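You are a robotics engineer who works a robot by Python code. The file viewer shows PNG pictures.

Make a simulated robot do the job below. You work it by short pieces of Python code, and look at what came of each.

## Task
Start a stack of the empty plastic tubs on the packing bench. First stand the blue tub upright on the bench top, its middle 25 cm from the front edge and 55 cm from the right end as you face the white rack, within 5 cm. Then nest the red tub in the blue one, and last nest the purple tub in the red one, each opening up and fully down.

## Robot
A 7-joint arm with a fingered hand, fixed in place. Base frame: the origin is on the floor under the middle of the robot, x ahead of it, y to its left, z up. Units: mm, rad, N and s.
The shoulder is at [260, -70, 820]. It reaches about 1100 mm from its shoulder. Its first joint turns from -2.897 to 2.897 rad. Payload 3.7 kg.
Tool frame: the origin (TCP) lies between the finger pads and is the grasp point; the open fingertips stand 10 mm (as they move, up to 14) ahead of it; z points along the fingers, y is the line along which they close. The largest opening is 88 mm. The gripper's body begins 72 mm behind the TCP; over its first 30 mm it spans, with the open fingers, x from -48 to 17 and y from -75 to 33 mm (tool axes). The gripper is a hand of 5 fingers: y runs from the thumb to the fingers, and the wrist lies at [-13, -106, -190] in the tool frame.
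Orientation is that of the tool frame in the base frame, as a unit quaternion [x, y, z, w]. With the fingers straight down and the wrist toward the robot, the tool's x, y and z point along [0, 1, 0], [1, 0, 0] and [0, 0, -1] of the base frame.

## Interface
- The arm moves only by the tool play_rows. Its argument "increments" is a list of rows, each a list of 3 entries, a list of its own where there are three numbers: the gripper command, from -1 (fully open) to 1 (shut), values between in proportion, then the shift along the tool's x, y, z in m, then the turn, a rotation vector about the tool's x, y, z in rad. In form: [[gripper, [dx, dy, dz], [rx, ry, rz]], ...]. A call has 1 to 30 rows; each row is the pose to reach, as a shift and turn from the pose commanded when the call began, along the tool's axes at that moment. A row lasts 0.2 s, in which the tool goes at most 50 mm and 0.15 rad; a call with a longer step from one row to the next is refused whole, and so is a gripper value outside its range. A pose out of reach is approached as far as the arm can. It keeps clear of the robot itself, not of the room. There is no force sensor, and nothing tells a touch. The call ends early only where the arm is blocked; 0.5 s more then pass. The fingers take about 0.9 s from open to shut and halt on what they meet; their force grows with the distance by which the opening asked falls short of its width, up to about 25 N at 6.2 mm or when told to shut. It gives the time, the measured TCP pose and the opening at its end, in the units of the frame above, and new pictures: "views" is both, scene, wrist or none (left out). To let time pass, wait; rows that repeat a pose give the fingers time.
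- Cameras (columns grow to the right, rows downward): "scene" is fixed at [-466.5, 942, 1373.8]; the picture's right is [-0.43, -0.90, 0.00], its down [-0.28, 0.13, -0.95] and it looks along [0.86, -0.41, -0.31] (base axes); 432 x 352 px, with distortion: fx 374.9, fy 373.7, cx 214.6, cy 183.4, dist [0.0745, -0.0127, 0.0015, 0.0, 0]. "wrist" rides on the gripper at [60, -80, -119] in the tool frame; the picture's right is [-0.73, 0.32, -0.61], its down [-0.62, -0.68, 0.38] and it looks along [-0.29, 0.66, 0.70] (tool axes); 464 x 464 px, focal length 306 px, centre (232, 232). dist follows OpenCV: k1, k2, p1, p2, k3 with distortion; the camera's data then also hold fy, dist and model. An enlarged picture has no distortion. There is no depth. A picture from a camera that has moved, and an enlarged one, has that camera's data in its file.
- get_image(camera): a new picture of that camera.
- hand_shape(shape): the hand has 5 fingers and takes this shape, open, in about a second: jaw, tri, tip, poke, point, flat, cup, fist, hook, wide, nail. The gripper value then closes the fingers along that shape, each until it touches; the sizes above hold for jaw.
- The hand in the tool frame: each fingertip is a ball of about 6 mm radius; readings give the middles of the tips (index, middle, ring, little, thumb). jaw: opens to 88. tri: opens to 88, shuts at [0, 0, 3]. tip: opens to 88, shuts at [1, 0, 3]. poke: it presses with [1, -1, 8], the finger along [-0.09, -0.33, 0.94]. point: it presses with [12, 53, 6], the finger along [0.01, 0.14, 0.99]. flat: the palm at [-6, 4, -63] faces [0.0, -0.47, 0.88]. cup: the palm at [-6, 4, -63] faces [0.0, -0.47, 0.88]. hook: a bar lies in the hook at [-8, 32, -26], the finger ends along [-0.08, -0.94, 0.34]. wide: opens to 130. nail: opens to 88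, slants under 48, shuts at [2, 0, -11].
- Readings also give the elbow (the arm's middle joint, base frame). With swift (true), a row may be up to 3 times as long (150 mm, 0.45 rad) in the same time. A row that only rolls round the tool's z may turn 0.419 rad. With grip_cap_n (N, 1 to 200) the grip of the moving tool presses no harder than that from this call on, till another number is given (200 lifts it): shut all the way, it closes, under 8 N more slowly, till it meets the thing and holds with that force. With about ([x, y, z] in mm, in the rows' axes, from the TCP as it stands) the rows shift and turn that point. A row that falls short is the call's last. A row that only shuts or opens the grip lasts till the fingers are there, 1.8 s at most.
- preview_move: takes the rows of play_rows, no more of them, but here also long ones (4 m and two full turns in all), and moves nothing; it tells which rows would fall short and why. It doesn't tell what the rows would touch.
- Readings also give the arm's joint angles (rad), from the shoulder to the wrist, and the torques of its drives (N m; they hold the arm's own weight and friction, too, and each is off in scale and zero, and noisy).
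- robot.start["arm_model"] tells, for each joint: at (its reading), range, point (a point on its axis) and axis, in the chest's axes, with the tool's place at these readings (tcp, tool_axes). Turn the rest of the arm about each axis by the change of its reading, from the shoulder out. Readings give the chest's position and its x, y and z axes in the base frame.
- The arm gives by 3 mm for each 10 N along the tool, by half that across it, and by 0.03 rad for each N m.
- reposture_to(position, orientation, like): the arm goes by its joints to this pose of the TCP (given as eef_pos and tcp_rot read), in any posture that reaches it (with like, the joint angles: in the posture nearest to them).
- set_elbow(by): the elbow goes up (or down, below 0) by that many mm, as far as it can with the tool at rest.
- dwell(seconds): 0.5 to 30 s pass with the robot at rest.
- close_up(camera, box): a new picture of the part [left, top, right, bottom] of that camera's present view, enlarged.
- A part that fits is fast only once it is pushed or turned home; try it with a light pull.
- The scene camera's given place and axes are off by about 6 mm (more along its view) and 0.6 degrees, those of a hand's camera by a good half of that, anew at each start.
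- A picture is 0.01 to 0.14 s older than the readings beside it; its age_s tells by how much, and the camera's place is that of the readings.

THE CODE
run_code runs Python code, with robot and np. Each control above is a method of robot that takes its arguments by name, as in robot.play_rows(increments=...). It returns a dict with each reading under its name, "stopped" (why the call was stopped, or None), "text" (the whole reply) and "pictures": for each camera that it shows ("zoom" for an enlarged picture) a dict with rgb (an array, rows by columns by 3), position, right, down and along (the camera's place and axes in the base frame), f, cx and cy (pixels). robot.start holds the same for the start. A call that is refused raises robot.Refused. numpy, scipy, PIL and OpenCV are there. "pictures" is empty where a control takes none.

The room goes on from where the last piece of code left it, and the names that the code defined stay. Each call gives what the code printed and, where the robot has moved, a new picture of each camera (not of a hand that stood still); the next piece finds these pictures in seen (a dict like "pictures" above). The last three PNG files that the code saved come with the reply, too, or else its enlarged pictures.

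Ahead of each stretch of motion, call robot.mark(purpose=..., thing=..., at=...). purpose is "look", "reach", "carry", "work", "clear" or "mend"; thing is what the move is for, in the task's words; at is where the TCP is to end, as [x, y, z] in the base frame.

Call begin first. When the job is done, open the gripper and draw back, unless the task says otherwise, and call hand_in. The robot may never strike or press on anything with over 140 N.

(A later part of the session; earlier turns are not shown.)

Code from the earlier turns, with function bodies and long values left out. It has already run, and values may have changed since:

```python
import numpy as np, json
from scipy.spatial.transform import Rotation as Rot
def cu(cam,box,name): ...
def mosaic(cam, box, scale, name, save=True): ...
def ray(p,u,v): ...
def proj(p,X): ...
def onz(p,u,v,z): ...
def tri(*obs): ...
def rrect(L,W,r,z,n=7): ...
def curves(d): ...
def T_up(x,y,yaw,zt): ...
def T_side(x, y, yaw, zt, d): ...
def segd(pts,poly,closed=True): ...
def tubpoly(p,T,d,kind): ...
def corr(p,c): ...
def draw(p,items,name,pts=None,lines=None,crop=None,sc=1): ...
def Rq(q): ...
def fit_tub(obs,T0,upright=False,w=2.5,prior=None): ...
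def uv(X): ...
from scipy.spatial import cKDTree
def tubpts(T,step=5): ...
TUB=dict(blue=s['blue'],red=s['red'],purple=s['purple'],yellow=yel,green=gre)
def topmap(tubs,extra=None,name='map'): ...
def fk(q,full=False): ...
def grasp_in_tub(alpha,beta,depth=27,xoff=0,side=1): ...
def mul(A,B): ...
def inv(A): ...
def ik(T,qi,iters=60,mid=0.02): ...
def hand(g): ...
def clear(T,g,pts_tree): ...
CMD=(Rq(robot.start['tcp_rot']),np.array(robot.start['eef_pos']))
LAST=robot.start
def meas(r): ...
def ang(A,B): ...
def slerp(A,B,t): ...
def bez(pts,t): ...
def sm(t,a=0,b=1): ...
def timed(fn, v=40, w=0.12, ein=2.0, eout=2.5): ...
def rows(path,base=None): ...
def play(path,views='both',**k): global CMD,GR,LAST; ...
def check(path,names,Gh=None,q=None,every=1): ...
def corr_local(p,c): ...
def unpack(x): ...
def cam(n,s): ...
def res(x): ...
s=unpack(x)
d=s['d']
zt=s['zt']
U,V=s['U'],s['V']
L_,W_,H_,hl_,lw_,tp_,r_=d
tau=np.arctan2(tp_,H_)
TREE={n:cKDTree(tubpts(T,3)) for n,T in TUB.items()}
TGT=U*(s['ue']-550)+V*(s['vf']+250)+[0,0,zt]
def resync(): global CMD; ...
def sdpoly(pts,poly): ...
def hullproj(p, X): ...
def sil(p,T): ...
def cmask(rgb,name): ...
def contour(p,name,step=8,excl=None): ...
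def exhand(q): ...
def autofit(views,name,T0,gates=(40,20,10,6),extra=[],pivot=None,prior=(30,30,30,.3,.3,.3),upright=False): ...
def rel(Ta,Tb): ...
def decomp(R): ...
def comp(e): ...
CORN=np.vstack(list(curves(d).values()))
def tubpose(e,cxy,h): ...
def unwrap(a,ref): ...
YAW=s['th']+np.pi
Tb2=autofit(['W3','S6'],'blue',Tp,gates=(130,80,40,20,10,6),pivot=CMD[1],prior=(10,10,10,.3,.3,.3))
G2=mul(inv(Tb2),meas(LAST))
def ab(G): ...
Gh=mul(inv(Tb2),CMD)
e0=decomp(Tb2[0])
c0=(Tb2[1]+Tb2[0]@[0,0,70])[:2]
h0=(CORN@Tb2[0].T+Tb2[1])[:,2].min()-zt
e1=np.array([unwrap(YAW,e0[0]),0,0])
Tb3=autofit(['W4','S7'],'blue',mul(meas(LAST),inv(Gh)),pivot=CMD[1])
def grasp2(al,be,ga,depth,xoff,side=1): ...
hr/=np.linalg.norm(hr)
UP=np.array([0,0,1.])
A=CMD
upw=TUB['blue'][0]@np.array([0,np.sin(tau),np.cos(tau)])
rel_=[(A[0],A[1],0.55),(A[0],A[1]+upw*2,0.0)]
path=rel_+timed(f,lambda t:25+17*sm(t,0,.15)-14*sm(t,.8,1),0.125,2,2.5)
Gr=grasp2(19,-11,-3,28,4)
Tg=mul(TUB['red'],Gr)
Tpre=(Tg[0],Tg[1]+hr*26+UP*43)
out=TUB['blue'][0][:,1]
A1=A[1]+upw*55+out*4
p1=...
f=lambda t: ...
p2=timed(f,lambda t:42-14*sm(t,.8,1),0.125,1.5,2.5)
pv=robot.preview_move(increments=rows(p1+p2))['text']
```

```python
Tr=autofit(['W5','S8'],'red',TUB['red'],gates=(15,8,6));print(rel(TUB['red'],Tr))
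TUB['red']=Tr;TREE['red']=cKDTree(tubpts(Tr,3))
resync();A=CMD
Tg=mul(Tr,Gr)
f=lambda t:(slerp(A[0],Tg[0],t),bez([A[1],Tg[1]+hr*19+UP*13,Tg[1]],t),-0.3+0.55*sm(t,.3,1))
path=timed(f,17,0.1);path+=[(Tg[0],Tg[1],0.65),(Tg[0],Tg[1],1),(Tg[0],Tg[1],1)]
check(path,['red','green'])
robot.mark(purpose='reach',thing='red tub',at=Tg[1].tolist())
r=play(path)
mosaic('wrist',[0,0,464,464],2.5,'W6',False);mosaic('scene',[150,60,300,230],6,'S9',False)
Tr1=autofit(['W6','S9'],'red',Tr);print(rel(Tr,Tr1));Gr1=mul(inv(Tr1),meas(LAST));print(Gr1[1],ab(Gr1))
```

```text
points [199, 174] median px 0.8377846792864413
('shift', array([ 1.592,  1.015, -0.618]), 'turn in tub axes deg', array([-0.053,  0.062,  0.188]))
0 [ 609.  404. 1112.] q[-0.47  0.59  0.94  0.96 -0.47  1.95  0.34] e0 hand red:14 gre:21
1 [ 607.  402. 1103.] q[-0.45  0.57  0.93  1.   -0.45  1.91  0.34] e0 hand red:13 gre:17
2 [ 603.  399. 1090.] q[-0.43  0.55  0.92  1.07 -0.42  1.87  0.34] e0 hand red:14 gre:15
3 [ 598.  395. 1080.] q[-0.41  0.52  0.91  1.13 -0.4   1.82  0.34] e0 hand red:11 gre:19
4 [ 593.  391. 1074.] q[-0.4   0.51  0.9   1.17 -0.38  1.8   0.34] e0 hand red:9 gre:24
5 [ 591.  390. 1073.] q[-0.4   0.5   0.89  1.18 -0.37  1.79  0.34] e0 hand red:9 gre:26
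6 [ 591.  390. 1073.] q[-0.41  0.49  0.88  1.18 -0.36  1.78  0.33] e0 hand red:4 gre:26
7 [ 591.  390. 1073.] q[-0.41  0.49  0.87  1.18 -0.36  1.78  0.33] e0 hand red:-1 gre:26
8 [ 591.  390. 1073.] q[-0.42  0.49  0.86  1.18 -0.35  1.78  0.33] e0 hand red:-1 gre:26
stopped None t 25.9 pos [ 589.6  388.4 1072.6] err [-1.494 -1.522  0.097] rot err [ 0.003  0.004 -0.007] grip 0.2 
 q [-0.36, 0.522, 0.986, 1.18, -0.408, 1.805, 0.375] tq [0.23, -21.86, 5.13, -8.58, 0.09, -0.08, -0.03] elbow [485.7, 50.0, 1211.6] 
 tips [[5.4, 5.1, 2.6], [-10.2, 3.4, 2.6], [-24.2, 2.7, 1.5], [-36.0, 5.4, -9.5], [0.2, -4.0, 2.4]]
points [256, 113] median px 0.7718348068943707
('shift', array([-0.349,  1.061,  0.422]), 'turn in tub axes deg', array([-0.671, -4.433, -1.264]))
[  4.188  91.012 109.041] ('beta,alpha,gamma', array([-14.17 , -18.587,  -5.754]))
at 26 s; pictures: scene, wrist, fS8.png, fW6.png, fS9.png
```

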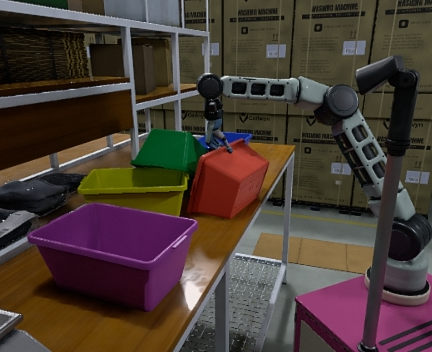

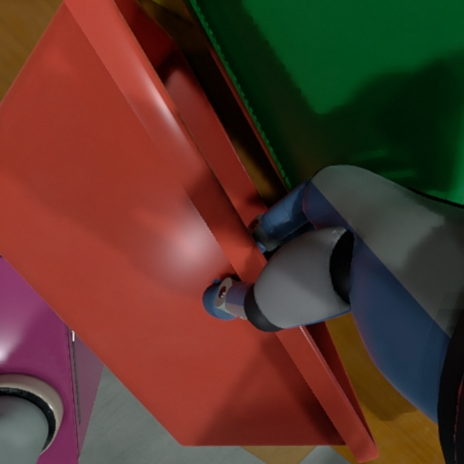

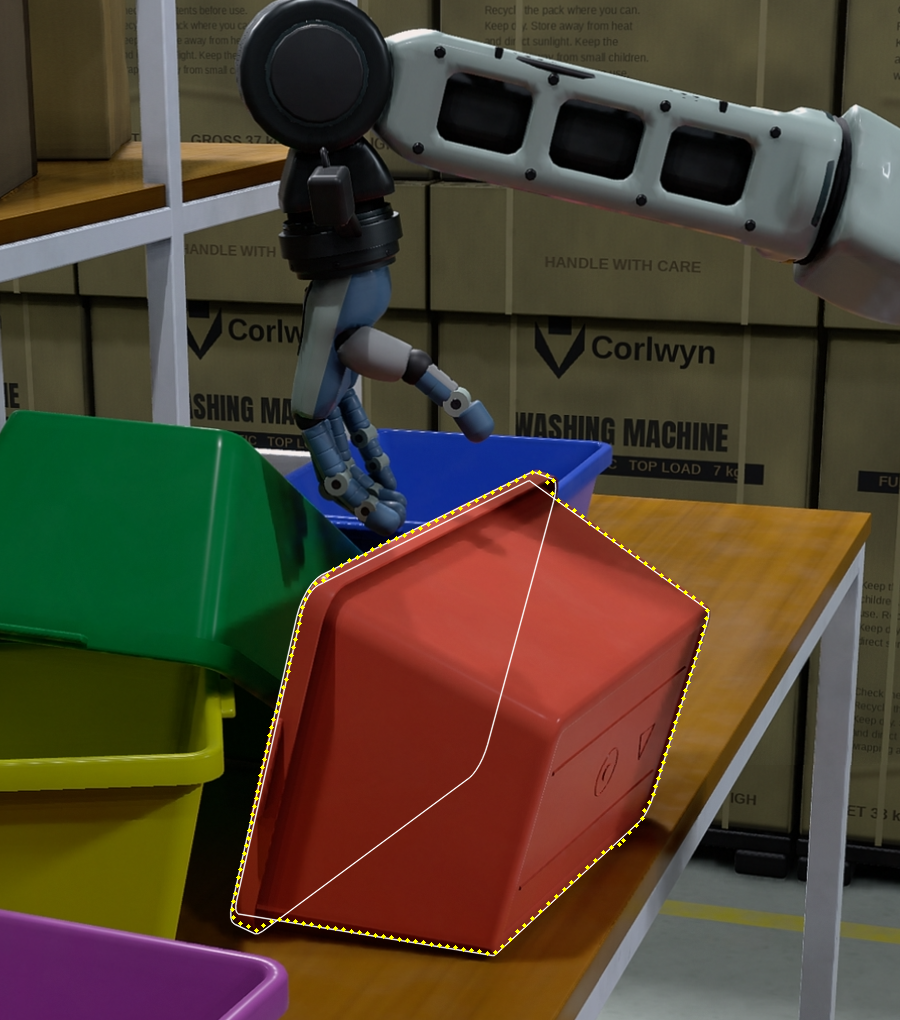

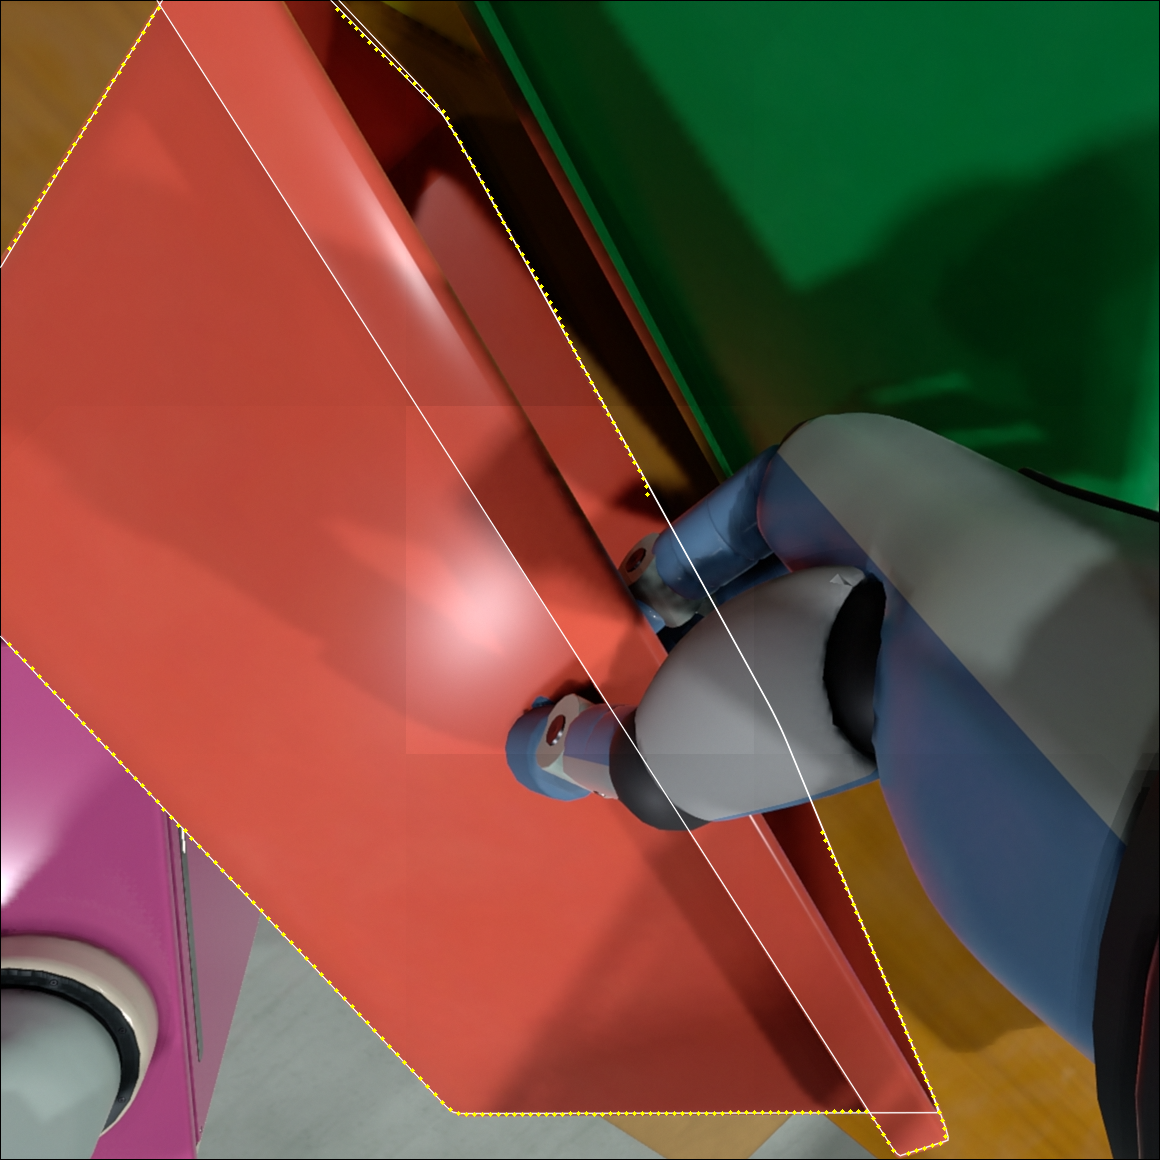

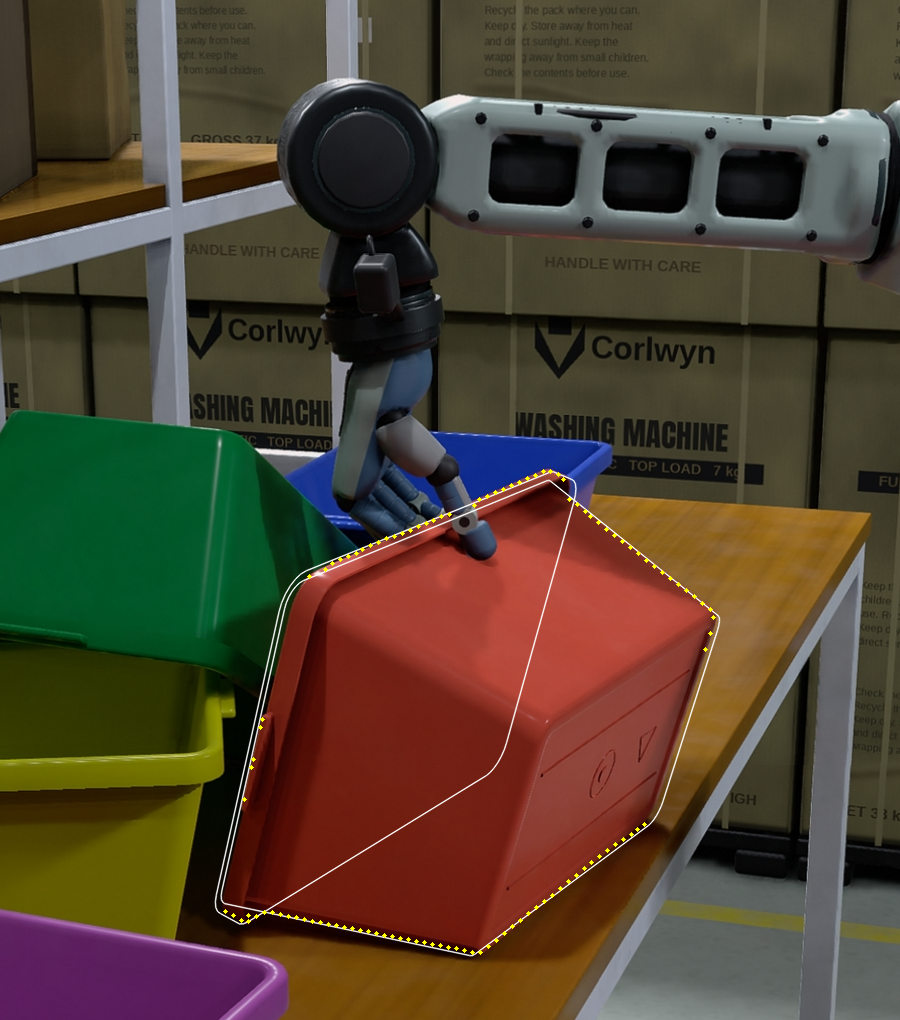

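```python
resync()
Gh=mul(inv(Tr1),CMD)
Gend=(G2[0],Gh[1]+[1,-2,1])
e0=decomp(Tr1[0]);C0=Tr1[1]+Tr1[0]@[0,0,70]
YB=decomp(TUB['blue'][0])[0];e1=np.array([unwrap(YB,e0[0]),0,0]);C1=TUB['blue'][1]+[0,0,H_+28+70]
print(np.degrees(e0),np.degrees(e1),uv(C0),uv(C1))
def tubc(e,c): R=comp(e);return R,c-R@[0,0,70]
def f(t):
    k=np.interp(t,[0,.08,.2,.85,1],[0,.01,.1,.95,1]);k=.5*k+.5*sm(t,0.03,.95)
    c=bez([C0,C0-V*55+UP*75+U*10,C0-V*45+U*170+UP*200,C1-U*90-V*70+UP*30,C1],t)
    G=(slerp(Gh[0],Gend[0],k),Gh[1]+(Gend[1]-Gh[1])*k)
    R,p=mul(tubc(e0+(e1-e0)*k,c),G);return R,p,1
path=timed(f,28,0.1,3.5,3.5);print(len(path))
check(path,['yellow','green','blue'],Gh)
print(robot.preview_move(increments=rows(path))['text'])
```

```text
[123.766  74.573  -0.377] [135.726   0.      0.   ] [[144.405 677.401 974.475]] [[ 548.437  844.658 1122.993]]
22
0 [ 588.  386. 1076.] q[-0.36  0.51  0.97  1.19 -0.4   1.8   0.37] e0 hand yel:103 gre:31 blu:224 | tub yel:10 gre:19 blu:104 z2 vmax791
1 [ 586.  380. 1086.] q[-0.35  0.49  0.96  1.19 -0.38  1.81  0.35] e0 hand yel:115 gre:39 blu:226 | tub yel:15 gre:22 blu:103 z12 vmax785
2 [ 584.  368. 1102.] q[-0.33  0.45  0.96  1.19 -0.37  1.82  0.33] e0 hand yel:136 gre:55 blu:227 | tub yel:21 gre:25 blu:98 z27 vmax778
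3 [ 584.  351. 1123.] q[-0.28  0.39  0.96  1.2  -0.35  1.8   0.28] e0 hand yel:165 gre:80 blu:229 | tub yel:27 gre:21 blu:84 z45 vmax774
4 [ 589.  332. 1143.] q[-0.22  0.33  0.96  1.22 -0.34  1.76  0.21] e0 hand yel:194 gre:108 blu:230 | tub yel:28 gre:10 blu:62 z62 vmax773
5 [ 596.  312. 1161.] q[-0.14  0.25  0.97  1.25 -0.32  1.69  0.13] e0 hand yel:224 gre:137 blu:230 | tub yel:29 gre:2 blu:37 z78 vmax777
6 [ 607.  292. 1177.] q[-0.04  0.17  0.97  1.28 -0.28  1.6   0.03] e0 hand yel:251 gre:163 blu:231 | tub yel:39 gre:7 blu:18 z92 vmax783
7 [ 621.  273. 1190.] q[ 0.06  0.1   0.95  1.32 -0.21  1.5  -0.08] e0 hand yel:274 gre:184 blu:230 | tub yel:57 gre:5 blu:25 z106 vmax790
8 [ 638.  255. 1199.] q[ 0.16  0.02  0.92  1.36 -0.12  1.39 -0.2 ] e0 hand yel:295 gre:202 blu:228 | tub yel:79 gre:1 blu:36 z119 vmax799
9 [ 657.  239. 1206.] q[ 0.23 -0.04  0.87  1.4  -0.02  1.28 -0.32] e0 hand yel:314 gre:216 blu:222 | tub yel:104 gre:3 blu:35 z130 vmax809
10 [ 678.  224. 1210.] q[ 0.27 -0.08  0.8   1.44  0.09  1.17 -0.45] e0 hand yel:330 gre:225 blu:216 | tub yel:131 gre:26 blu:29 z141 vmax820
11 [ 701.  209. 1211.] q[ 0.29 -0.1   0.74  1.48  0.19  1.06 -0.57] e0 hand yel:345 gre:231 blu:207 | tub yel:153 gre:35 blu:18 z151 vmax831
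12 [ 727.  197. 1210.] q[ 0.29 -0.11  0.67  1.52  0.3   0.95 -0.69] e0 hand yel:360 gre:235 blu:198 | tub yel:173 gre:36 blu:24 z159 vmax843
13 [ 753.  186. 1207.] q[ 0.29 -0.1   0.62  1.56  0.4   0.85 -0.82] e0 hand yel:373 gre:238 blu:187 | tub yel:192 gre:27 blu:31 z166 vmax856
14 [ 779.  177. 1201.] q[ 0.28 -0.08  0.58  1.58  0.52  0.76 -0.95] e0 hand yel:386 gre:240 blu:178 | tub yel:211 gre:37 blu:36 z170 vmax872
15 [ 805.  170. 1194.] q[ 0.28 -0.05  0.55  1.6   0.65  0.69 -1.1 ] e0 hand yel:399 gre:243 blu:168 | tub yel:232 gre:51 blu:39 z174 vmax888
16 [ 831.  163. 1186.] q[ 0.28 -0.01  0.53  1.62  0.78  0.63 -1.25] e0 hand yel:411 gre:246 blu:156 | tub yel:254 gre:66 blu:41 z175 vmax903
17 [ 858.  159. 1179.] q[ 0.28  0.04  0.52  1.6   0.86  0.59 -1.35] e0 hand yel:424 gre:252 blu:145 | tub yel:275 gre:83 blu:39 z174 vmax919
18 [ 884.  155. 1173.] q[ 0.28  0.1   0.53  1.57  0.88  0.57 -1.4 ] e0 hand yel:436 gre:260 blu:136 | tub yel:295 gre:100 blu:36 z171 vmax935
19 [ 904.  153. 1168.] q[ 0.28  0.14  0.53  1.54  0.88  0.56 -1.42] e0 hand yel:440 gre:267 blu:130 | tub yel:310 gre:112 blu:33 z167 vmax947
20 [ 915.  151. 1164.] q[ 0.28  0.17  0.53  1.52  0.88  0.55 -1.43] e0 hand yel:442 gre:272 blu:126 | tub yel:317 gre:120 blu:34 z163 vmax954
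21 [ 919.  151. 1163.] q[ 0.27  0.18  0.53  1.52  0.88  0.55 -1.43] e0 hand yel:443 gre:273 blu:125 | tub yel:319 gre:123 blu:35 z162 vmax956
every row is in reach
fingertips at the last pose, as now bent (base frame): [[919.0, 158.0, 1163.0], [929.0, 148.0, 1168.0], [938.0, 139.0, 1173.0], [942.0, 132.0, 1187.0], [918.0, 148.0, 1161.0]]
at 26 s; pictures: scene, wrist
```

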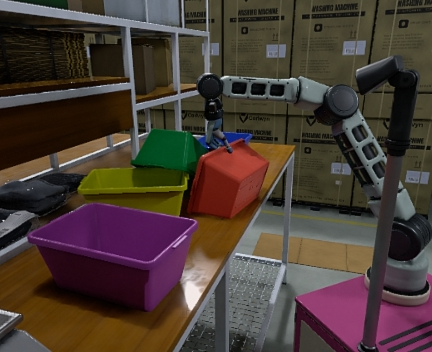

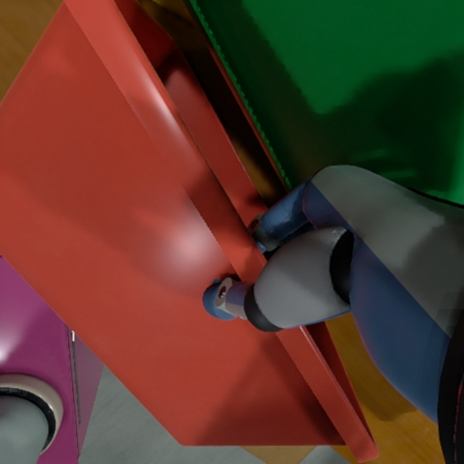

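```python
def f(t):
    k=np.interp(t,[0,.1,.22,.85,1],[0,.01,.1,.95,1]);k=.5*k+.5*sm(t,0.05,.95)
    c=bez([C0,C0-V*105+UP*65+U*10,C0-V*105+U*130+UP*235,C1-U*80-V*120+UP*40,C1],t)
    G=(slerp(Gh[0],Gend[0],k),Gh[1]+(Gend[1]-Gh[1])*k)
    R,p=mul(tubc(e0+(e1-e0)*k,c),G);return R,p,1
path=timed(f,29,0.1,3.5,3.5);print(len(path))
check(path,['yellow','green','blue'],Gh)
mins=[min(TREE[n].query(tubpts(mul(a[:2],inv(Gh)),6))[0].min() for n in('green','yellow','blue')) for a in path[2:]]
pv=robot.preview_move(increments=rows(path))['text'];print(pv,min(mins))
if pv.startswith('every row') and min(mins)>24:
    robot.mark(purpose='carry',thing='red tub',at=(path[-1][1]-UP*130).tolist())
    r=play(path)
    mosaic('wrist',[0,0,464,464],2.5,'W7',False);mosaic('scene',[150,60,300,230],6,'S10',False)
    Tp=mul(meas(LAST),inv(Gend))
    Tr2=autofit(['W7','S10'],'red',Tp,gates=(100,60,30,15,8,6),pivot=CMD[1],prior=(10,10,10,.3,.3,.3));print(rel(Tp,Tr2),np.degrees(decomp(Tr2[0])),Tr2[1]-TUB['blue'][1])
    Gr2=mul(inv(Tr2),meas(LAST));print(Gr2[1],ab(Gr2))
```

```text
24
0 [ 587.  386. 1075.] q[-0.35  0.51  0.97  1.2  -0.4   1.8   0.37] e0 hand yel:103 gre:32 blu:224 | tub yel:12 gre:21 blu:105 z1 vmax790
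1 [ 582.  377. 1082.] q[-0.34  0.48  0.97  1.21 -0.37  1.79  0.36] e0 hand yel:115 gre:43 blu:226 | tub yel:19 gre:28 blu:107 z8 vmax780
2 [ 574.  364. 1095.] q[-0.31  0.43  0.97  1.24 -0.34  1.8   0.34] e0 hand yel:136 gre:61 blu:230 | tub yel:31 gre:38 blu:109 z21 vmax766
3 [ 567.  345. 1114.] q[-0.26  0.37  0.97  1.26 -0.32  1.79  0.3 ] e0 hand yel:165 gre:87 blu:236 | tub yel:44 gre:45 blu:106 z38 vmax752
4 [ 564.  325. 1135.] q[-0.2   0.3   0.98  1.28 -0.29  1.77  0.24] e0 hand yel:196 gre:116 blu:242 | tub yel:52 gre:44 blu:97 z56 vmax743
5 [ 564.  305. 1155.] q[-0.12  0.22  0.98  1.3  -0.26  1.73  0.16] e0 hand yel:227 gre:145 blu:249 | tub yel:55 gre:39 blu:81 z74 vmax739
6 [ 568.  284. 1174.] q[-0.02  0.13  0.98  1.33 -0.21  1.66  0.06] e0 hand yel:258 gre:176 blu:256 | tub yel:61 gre:40 blu:65 z90 vmax738
7 [ 576.  263. 1191.] q[ 0.08  0.03  0.95  1.36 -0.14  1.58 -0.07] e0 hand yel:286 gre:203 blu:261 | tub yel:79 gre:50 blu:53 z106 vmax742
8 [ 588.  244. 1204.] q[ 0.15 -0.05  0.89  1.39 -0.05  1.49 -0.2 ] e0 hand yel:309 gre:225 blu:264 | tub yel:94 gre:49 blu:56 z121 vmax747
9 [ 603.  227. 1215.] q[ 0.2  -0.12  0.81  1.42  0.04  1.4  -0.33] e0 hand yel:330 gre:243 blu:263 | tub yel:112 gre:46 blu:68 z134 vmax755
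10 [ 621.  211. 1222.] q[ 0.21 -0.16  0.73  1.45  0.12  1.31 -0.44] e0 hand yel:346 gre:256 blu:259 | tub yel:131 gre:44 blu:76 z146 vmax765
11 [ 643.  196. 1225.] q[ 0.22 -0.19  0.65  1.49  0.2   1.21 -0.55] e0 hand yel:361 gre:264 blu:252 | tub yel:152 gre:53 blu:71 z157 vmax776
12 [ 667.  182. 1226.] q[ 0.21 -0.2   0.58  1.53  0.29  1.11 -0.65] e0 hand yel:373 gre:268 blu:242 | tub yel:174 gre:70 blu:59 z166 vmax788
13 [ 694.  171. 1224.] q[ 0.2  -0.19  0.51  1.56  0.37  1.   -0.76] e0 hand yel:384 gre:269 blu:231 | tub yel:189 gre:74 blu:45 z174 vmax801
14 [ 721.  162. 1220.] q[ 0.19 -0.17  0.46  1.59  0.46  0.91 -0.87] e0 hand yel:393 gre:268 blu:217 | tub yel:203 gre:64 blu:44 z179 vmax816
15 [ 748.  155. 1214.] q[ 0.17 -0.15  0.41  1.62  0.56  0.83 -0.99] e0 hand yel:402 gre:266 blu:204 | tub yel:216 gre:55 blu:47 z182 vmax834
16 [ 775.  149. 1206.] q[ 0.16 -0.11  0.38  1.64  0.67  0.76 -1.11] e0 hand yel:411 gre:264 blu:191 | tub yel:231 gre:58 blu:49 z183 vmax851
17 [ 802.  145. 1198.] q[ 0.14 -0.07  0.35  1.65  0.78  0.7  -1.24] e0 hand yel:419 gre:263 blu:177 | tub yel:248 gre:68 blu:49 z183 vmax869
18 [ 829.  143. 1189.] q[ 0.14 -0.03  0.33  1.65  0.89  0.65 -1.36] e0 hand yel:428 gre:262 blu:163 | tub yel:267 gre:80 blu:47 z182 vmax888
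19 [ 857.  144. 1181.] q[ 0.13  0.03  0.33  1.62  0.93  0.63 -1.42] e0 hand yel:436 gre:264 blu:150 | tub yel:285 gre:93 blu:43 z178 vmax908
20 [ 884.  146. 1174.] q[ 0.13  0.09  0.34  1.58  0.94  0.6  -1.45] e0 hand yel:444 gre:267 blu:138 | tub yel:301 gre:106 blu:37 z172 vmax928
21 [ 903.  148. 1168.] q[ 0.12  0.13  0.34  1.54  0.94  0.59 -1.46] e0 hand yel:444 gre:270 blu:130 | tub yel:313 gre:116 blu:33 z167 vmax943
22 [ 915.  150. 1164.] q[ 0.12  0.16  0.34  1.52  0.94  0.58 -1.47] e0 hand yel:444 gre:273 blu:126 | tub yel:318 gre:121 blu:35 z163 vmax953
23 [ 919.  151. 1163.] q[ 0.12  0.17  0.35  1.52  0.94  0.58 -1.47] e0 hand yel:443 gre:273 blu:125 | tub yel:319 gre:123 blu:35 z162 vmax956
every row is in reach
fingertips at the last pose, as now bent (base frame): [[919.0, 158.0, 1163.0], [929.0, 148.0, 1168.0], [938.0, 139.0, 1173.0], [942.0, 132.0, 1187.0], [918.0, 148.0, 1161.0]] 31.285959801166065
stopped None t 31.7 pos [ 918.8  152.3 1163.5] err [-0.135  1.644  0.466] rot err [ 0.001 -0.007  0.001] grip 0.2 
 q [0.147, 0.166, 0.387, 1.511, 0.911, 0.565, -1.447] tq [0.11, -17.25, 1.14, -12.25, 0.85, -0.76, -0.04] elbow [376.1, -69.7, 1275.3] 
 tips [[5.4, 5.1, 2.6], [-11.0, 2.9, 2.1], [-23.9, 1.4, -0.4], [-36.2, 2.7, -10.2], [0.2, -4.0, 2.4]]
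points [218, 124] median px 0.591577681390135
('shift', array([ 4.018, -1.097,  3.908]), 'turn in tub axes deg', array([-1.081, -0.67 , -3.578])) [131.912  -1.145  -0.365] [  5.075   1.406 168.216]
[  3.601  90.742 107.799] ('beta,alpha,gamma', array([-12.798, -20.039, -12.434]))
at 32 s; pictures: scene, wrist, fW7.png, fS10.png
```

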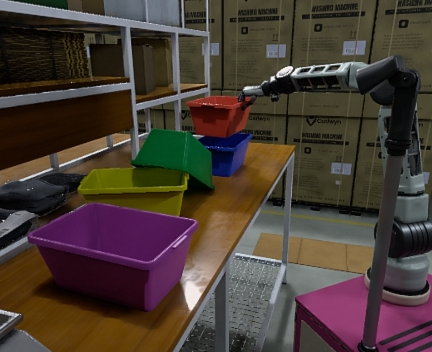

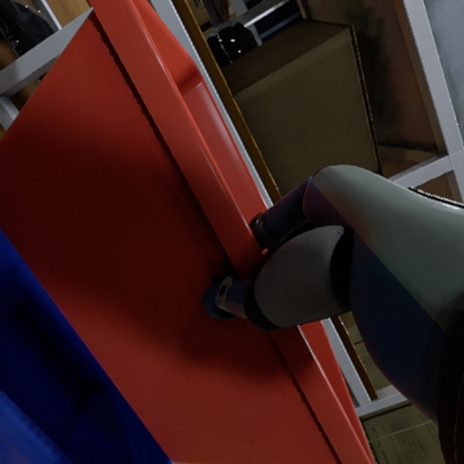

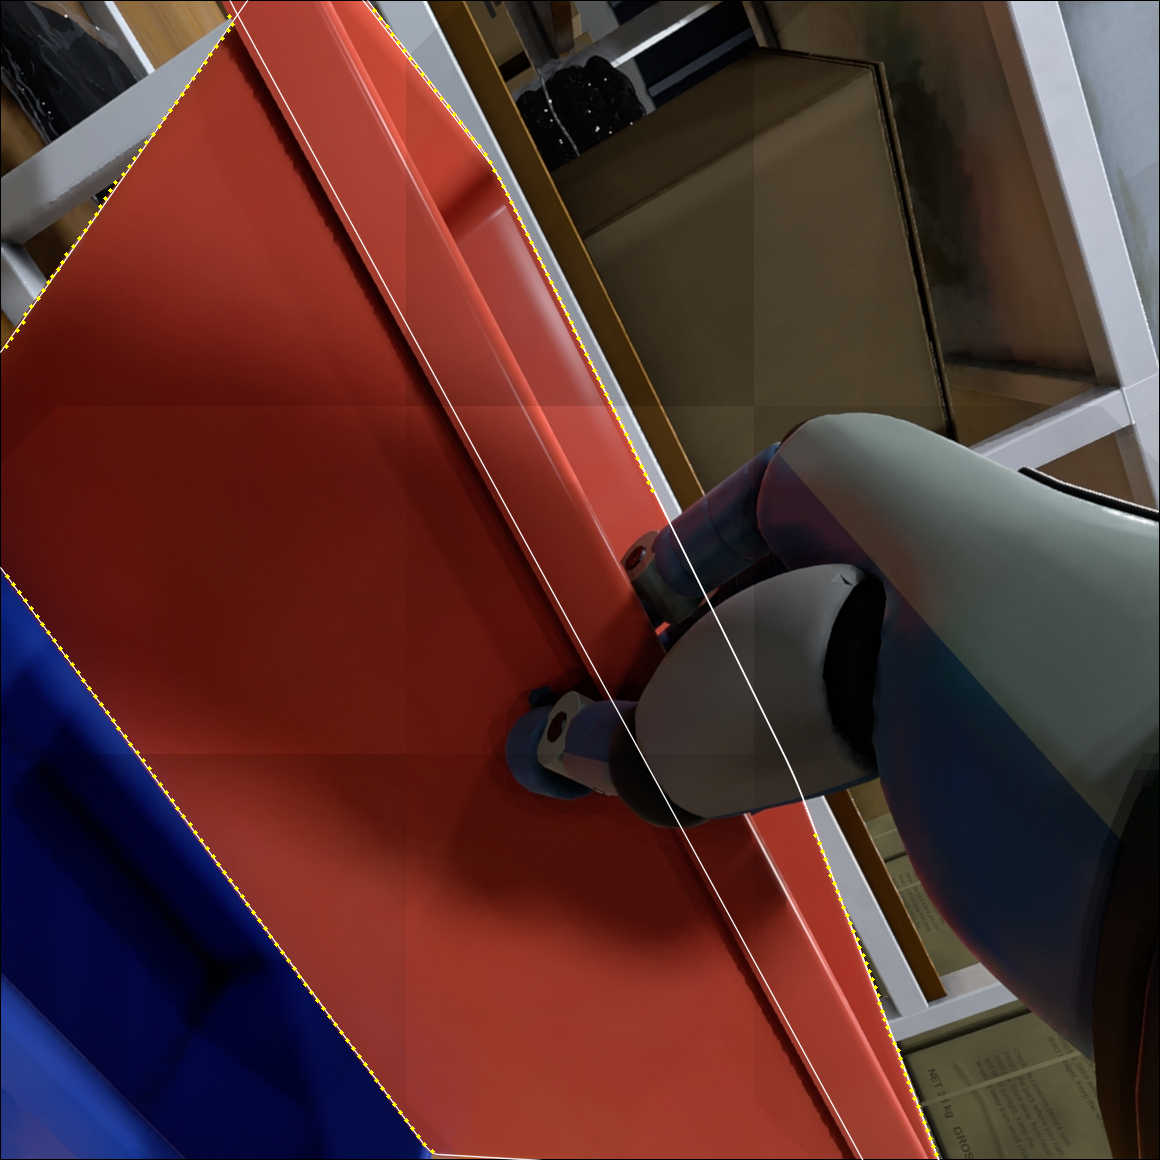

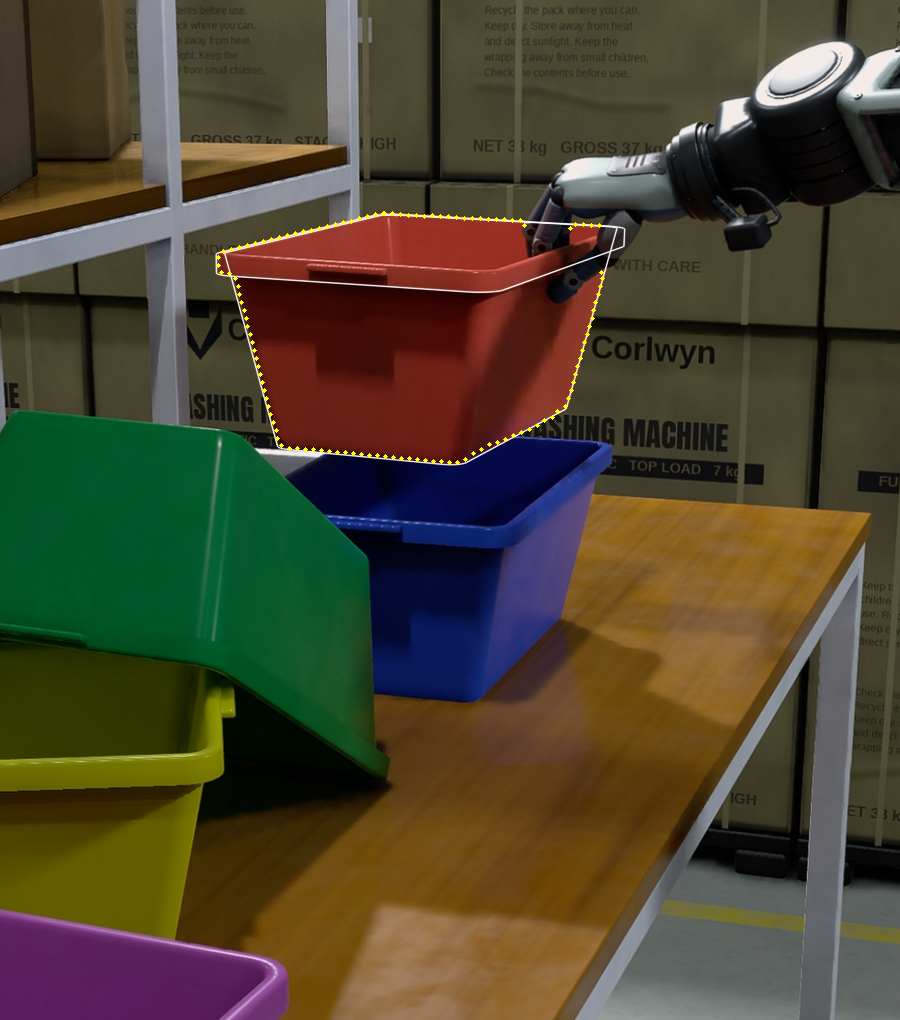

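```python
Tbl=autofit(['S10'],'blue',TUB['blue'],gates=(12,8,6),upright=True,prior=(3,3,3,.03,.03,.03));print(rel(TUB['blue'],Tbl))
TUB['blue']=Tbl;TREE['blue']=cKDTree(tubpts(Tbl,3))
resync()
Gh=mul(inv(Tr2),CMD)
th=Gr2[0]@np.array(LAST['fingertips'][4])+Gr2[1];print('thumb in tub',th)
hend=H_-th[2]+8+4;print(hend)
e0=decomp(Tr2[0]);e1=np.array([unwrap(decomp(Tbl[0])[0],e0[0]),0,0]);B0_=Tr2[1];B1=Tbl[1]+UP*hend
def f(t):
    k=1-(1-min(1,t/0.5))**2
    b=B0_+(B1-B0_)*[k,k,t]
    R,p=mul((comp(e0+(e1-e0)*k),b),Gh);return R,p,1
path=timed(f,lambda t:20-9*sm(t,.5,.9),0.05,2,3);print(len(path))
check(path,['blue'],Gh)
pv=robot.preview_move(increments=rows(path))['text'];print(pv)
if pv.startswith('every row'):
    robot.mark(purpose='carry',thing='red tub',at=path[-1][1].tolist())
    r=play(path)
    mosaic('wrist',[0,0,464,464],2.5,'W8',False);mosaic('scene',[180,100,280,190],6,'S11',False)
    Tp=mul(meas(LAST),inv(Gr2))
    draw(cam('W8',s),[(Tp,d),(Tbl,d)],'W8');draw(cam('S11',s),[],'S11',sc=2)
```

```text
points [48] median px 0.938240893999249
('shift', array([ 3.031, -0.21 ,  0.   ]), 'turn in tub axes deg', array([ 0.   ,  0.   , -0.349]))
thumb in tub [  2.152  92.938 103.942]
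43.75272044609602
10
0 [ 919.  152. 1159.] q[ 0.16  0.17  0.39  1.52  0.93  0.57 -1.48] e0 hand blu:121 | tub blu:34 z161 vmax955
1 [ 920.  150. 1144.] q[ 0.18  0.18  0.4   1.54  0.97  0.58 -1.54] e0 hand blu:106 | tub blu:25 z146 vmax951
2 [ 921.  149. 1124.] q[ 0.19  0.19  0.42  1.57  1.02  0.58 -1.62] e0 hand blu:86 | tub blu:23 z127 vmax949
3 [ 922.  149. 1104.] q[ 0.21  0.2   0.44  1.61  1.07  0.56 -1.69] e0 hand blu:66 | tub blu:20 z107 vmax949
4 [ 922.  149. 1085.] q[ 0.23  0.21  0.46  1.65  1.12  0.54 -1.76] e0 hand blu:47 | tub blu:17 z88 vmax949
5 [ 922.  149. 1069.] q[ 0.24  0.22  0.47  1.68  1.17  0.52 -1.82] e0 hand blu:32 | tub blu:14 z72 vmax949
6 [ 922.  149. 1057.] q[ 0.25  0.23  0.48  1.7   1.21  0.51 -1.87] e0 hand blu:20 | tub blu:11 z60 vmax949
7 [ 922.  149. 1048.] q[ 0.26  0.23  0.5   1.72  1.24  0.5  -1.91] e0 hand blu:11 | tub blu:8 z51 vmax949
8 [ 922.  149. 1043.] q[ 0.27  0.24  0.5   1.73  1.26  0.49 -1.94] e0 hand blu:5 | tub blu:7 z46 vmax949
9 [ 922.  149. 1041.] q[ 0.27  0.24  0.51  1.73  1.26  0.49 -1.94] e0 hand blu:3 | tub blu:6 z44 vmax949
every row is in reach
fingertips at the last pose, as now bent (base frame): [[921.0, 155.0, 1040.0], [932.0, 144.0, 1045.0], [941.0, 135.0, 1050.0], [946.0, 128.0, 1063.0], [921.0, 145.0, 1039.0]]
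stopped None t 34.0 pos [ 921.   147.3 1041.8] err [-0.515 -1.202  0.95 ] rot err [-0.005 -0.002  0.004] grip 0.2 
 q [0.25, 0.23, 0.485, 1.731, 1.274, 0.496, -1.944] tq [0.01, -18.14, 2.13, -11.49, 0.94, 0.0, -0.05] elbow [401.9, -86.6, 1264.0] 
 tips [[5.4, 5.1, 2.6], [-8.8, 3.4, 1.6], [-23.9, 1.4, -0.4], [-36.0, 2.4, -10.9], [-0.1, -5.0, 2.3]]
at 34 s; pictures: scene, wrist, fS10.png, W8.png, S11.png
```

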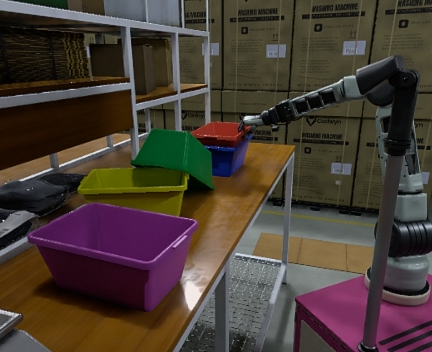

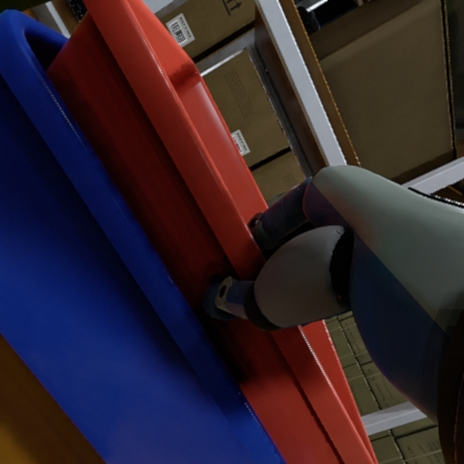

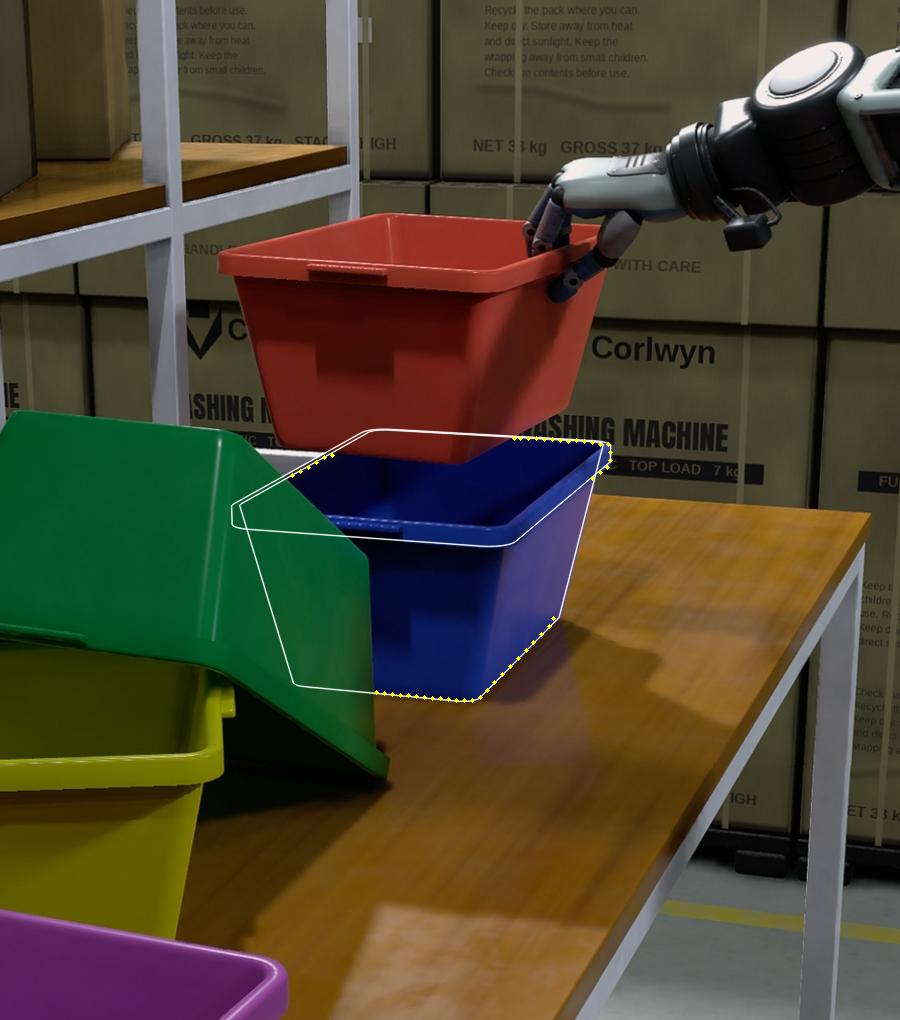

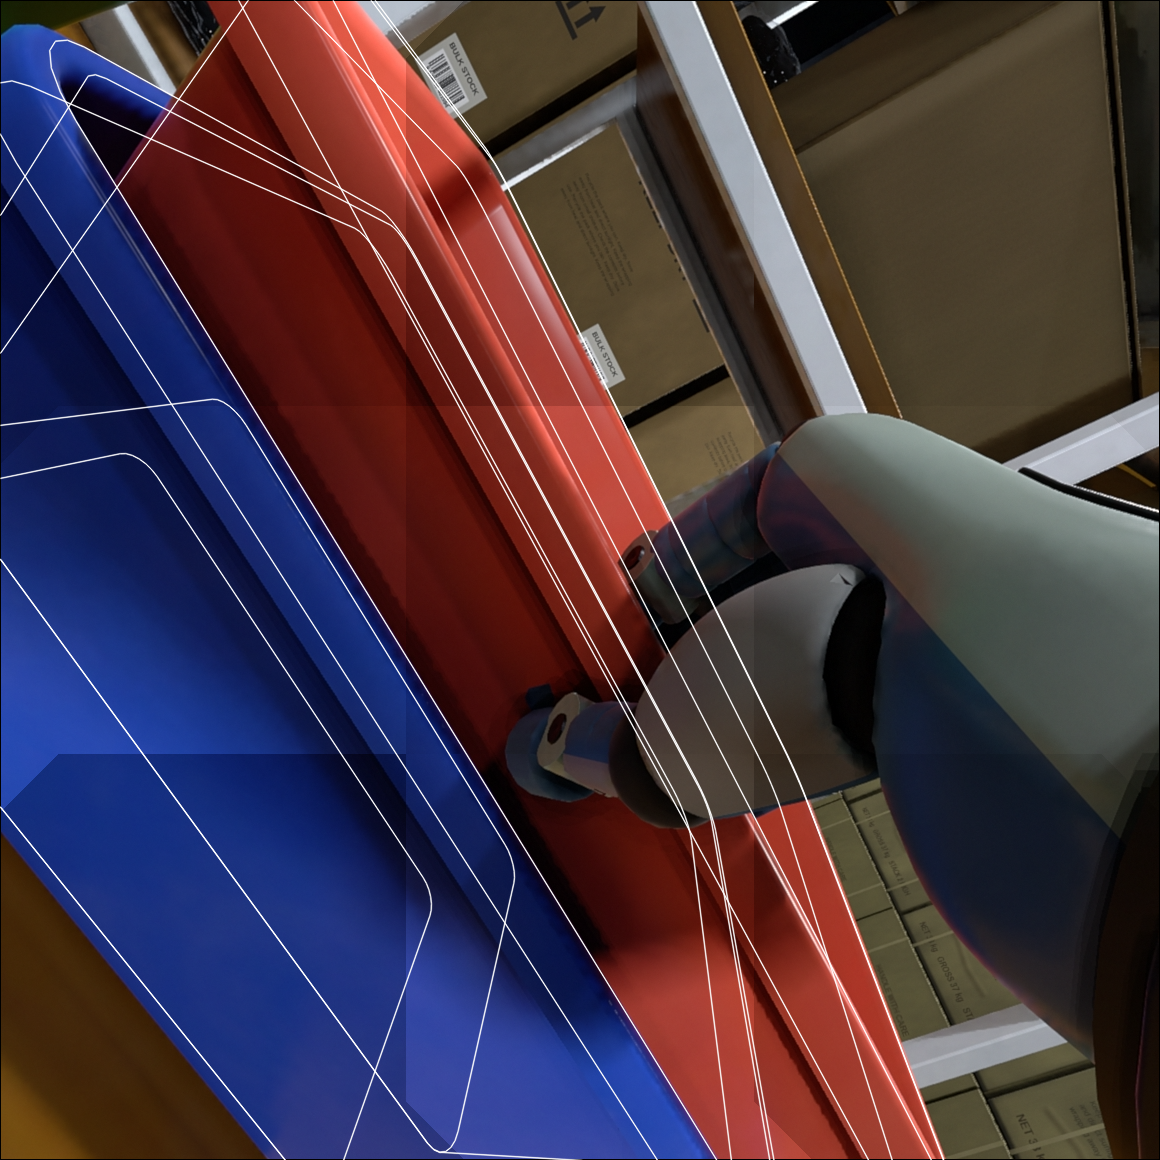

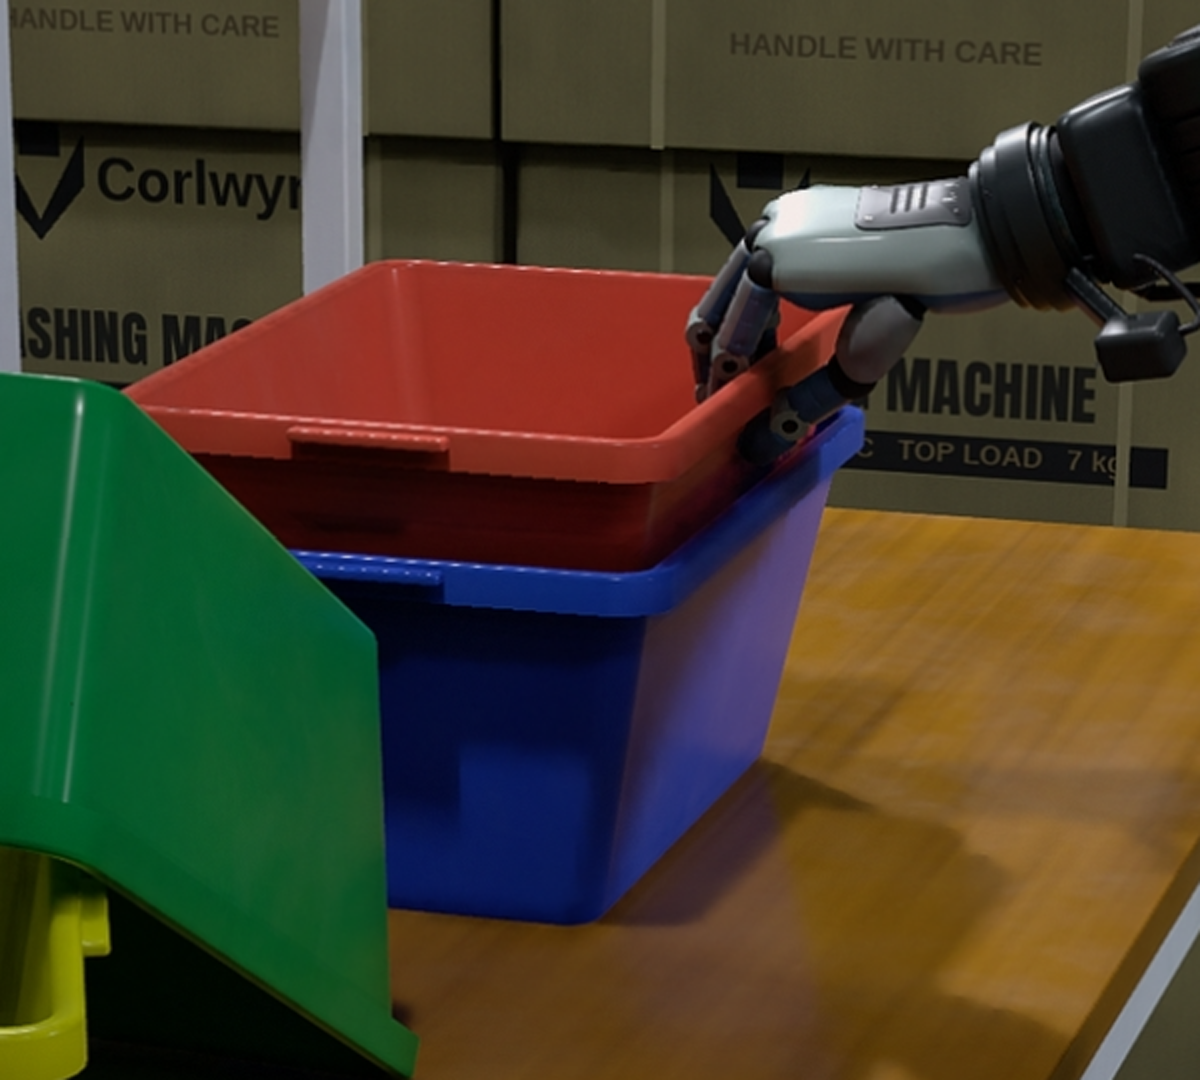

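```python
resync();A=CMD
out=Tbl[0][:,1]
offs=[(0.65,2,2),(0.25,5,3),(-0.15,10,4),(-0.3,20,5),(-0.3,35,6),(-0.3,48,6)]
p1=[(A[0],A[1]+UP*a+out*b,g) for g,a,b in offs]
TREE['red']=cKDTree(tubpts((Tbl[0],Tbl[1]+UP*15),3))
check(p1,['blue','red'])
robot.mark(purpose='clear',thing='red tub',at=p1[-1][1].tolist());play(p1)
mosaic('wrist',[0,0,464,464],2.5,'W9');mosaic('scene',[180,100,280,190],6,'S12',False);draw(cam('S12',s),[],'S12',sc=2)
```

```text
0 [ 920.  146. 1044.] q[ 0.26  0.23  0.49  1.73  1.27  0.5  -1.95] e0 hand blu:4 red:-3
1 [ 919.  145. 1047.] q[ 0.26  0.23  0.49  1.73  1.26  0.51 -1.94] e0 hand blu:9 red:5
2 [ 918.  144. 1052.] q[ 0.26  0.22  0.48  1.72  1.25  0.51 -1.92] e0 hand blu:16 red:13
3 [ 917.  144. 1062.] q[ 0.26  0.21  0.48  1.71  1.22  0.52 -1.88] e0 hand blu:25 red:18
4 [ 917.  143. 1077.] q[ 0.25  0.2   0.47  1.68  1.17  0.54 -1.82] e0 hand blu:36 red:25
5 [ 917.  143. 1090.] q[ 0.24  0.2   0.46  1.66  1.13  0.55 -1.76] e0 hand blu:48 red:35
stopped None t 35.7 pos [ 916.8  141.6 1090.3] err [ 0.015 -1.43   0.5  ] rot err [ 0.    -0.     0.004] grip 57.6 
 q [0.229, 0.194, 0.445, 1.651, 1.124, 0.557, -1.751] tq [0.38, -16.64, 1.27, -10.58, 0.64, -0.06, -0.07] elbow [386.4, -80.6, 1270.8] 
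 tips [[5.2, 34.4, 2.7], [-9.6, 34.7, 3.1], [-23.0, 34.6, 0.1], [-34.2, 35.9, -11.5], [0.2, -35.4, 2.0]]
at 36 s; pictures: scene, wrist, W9.png, S12.png
```

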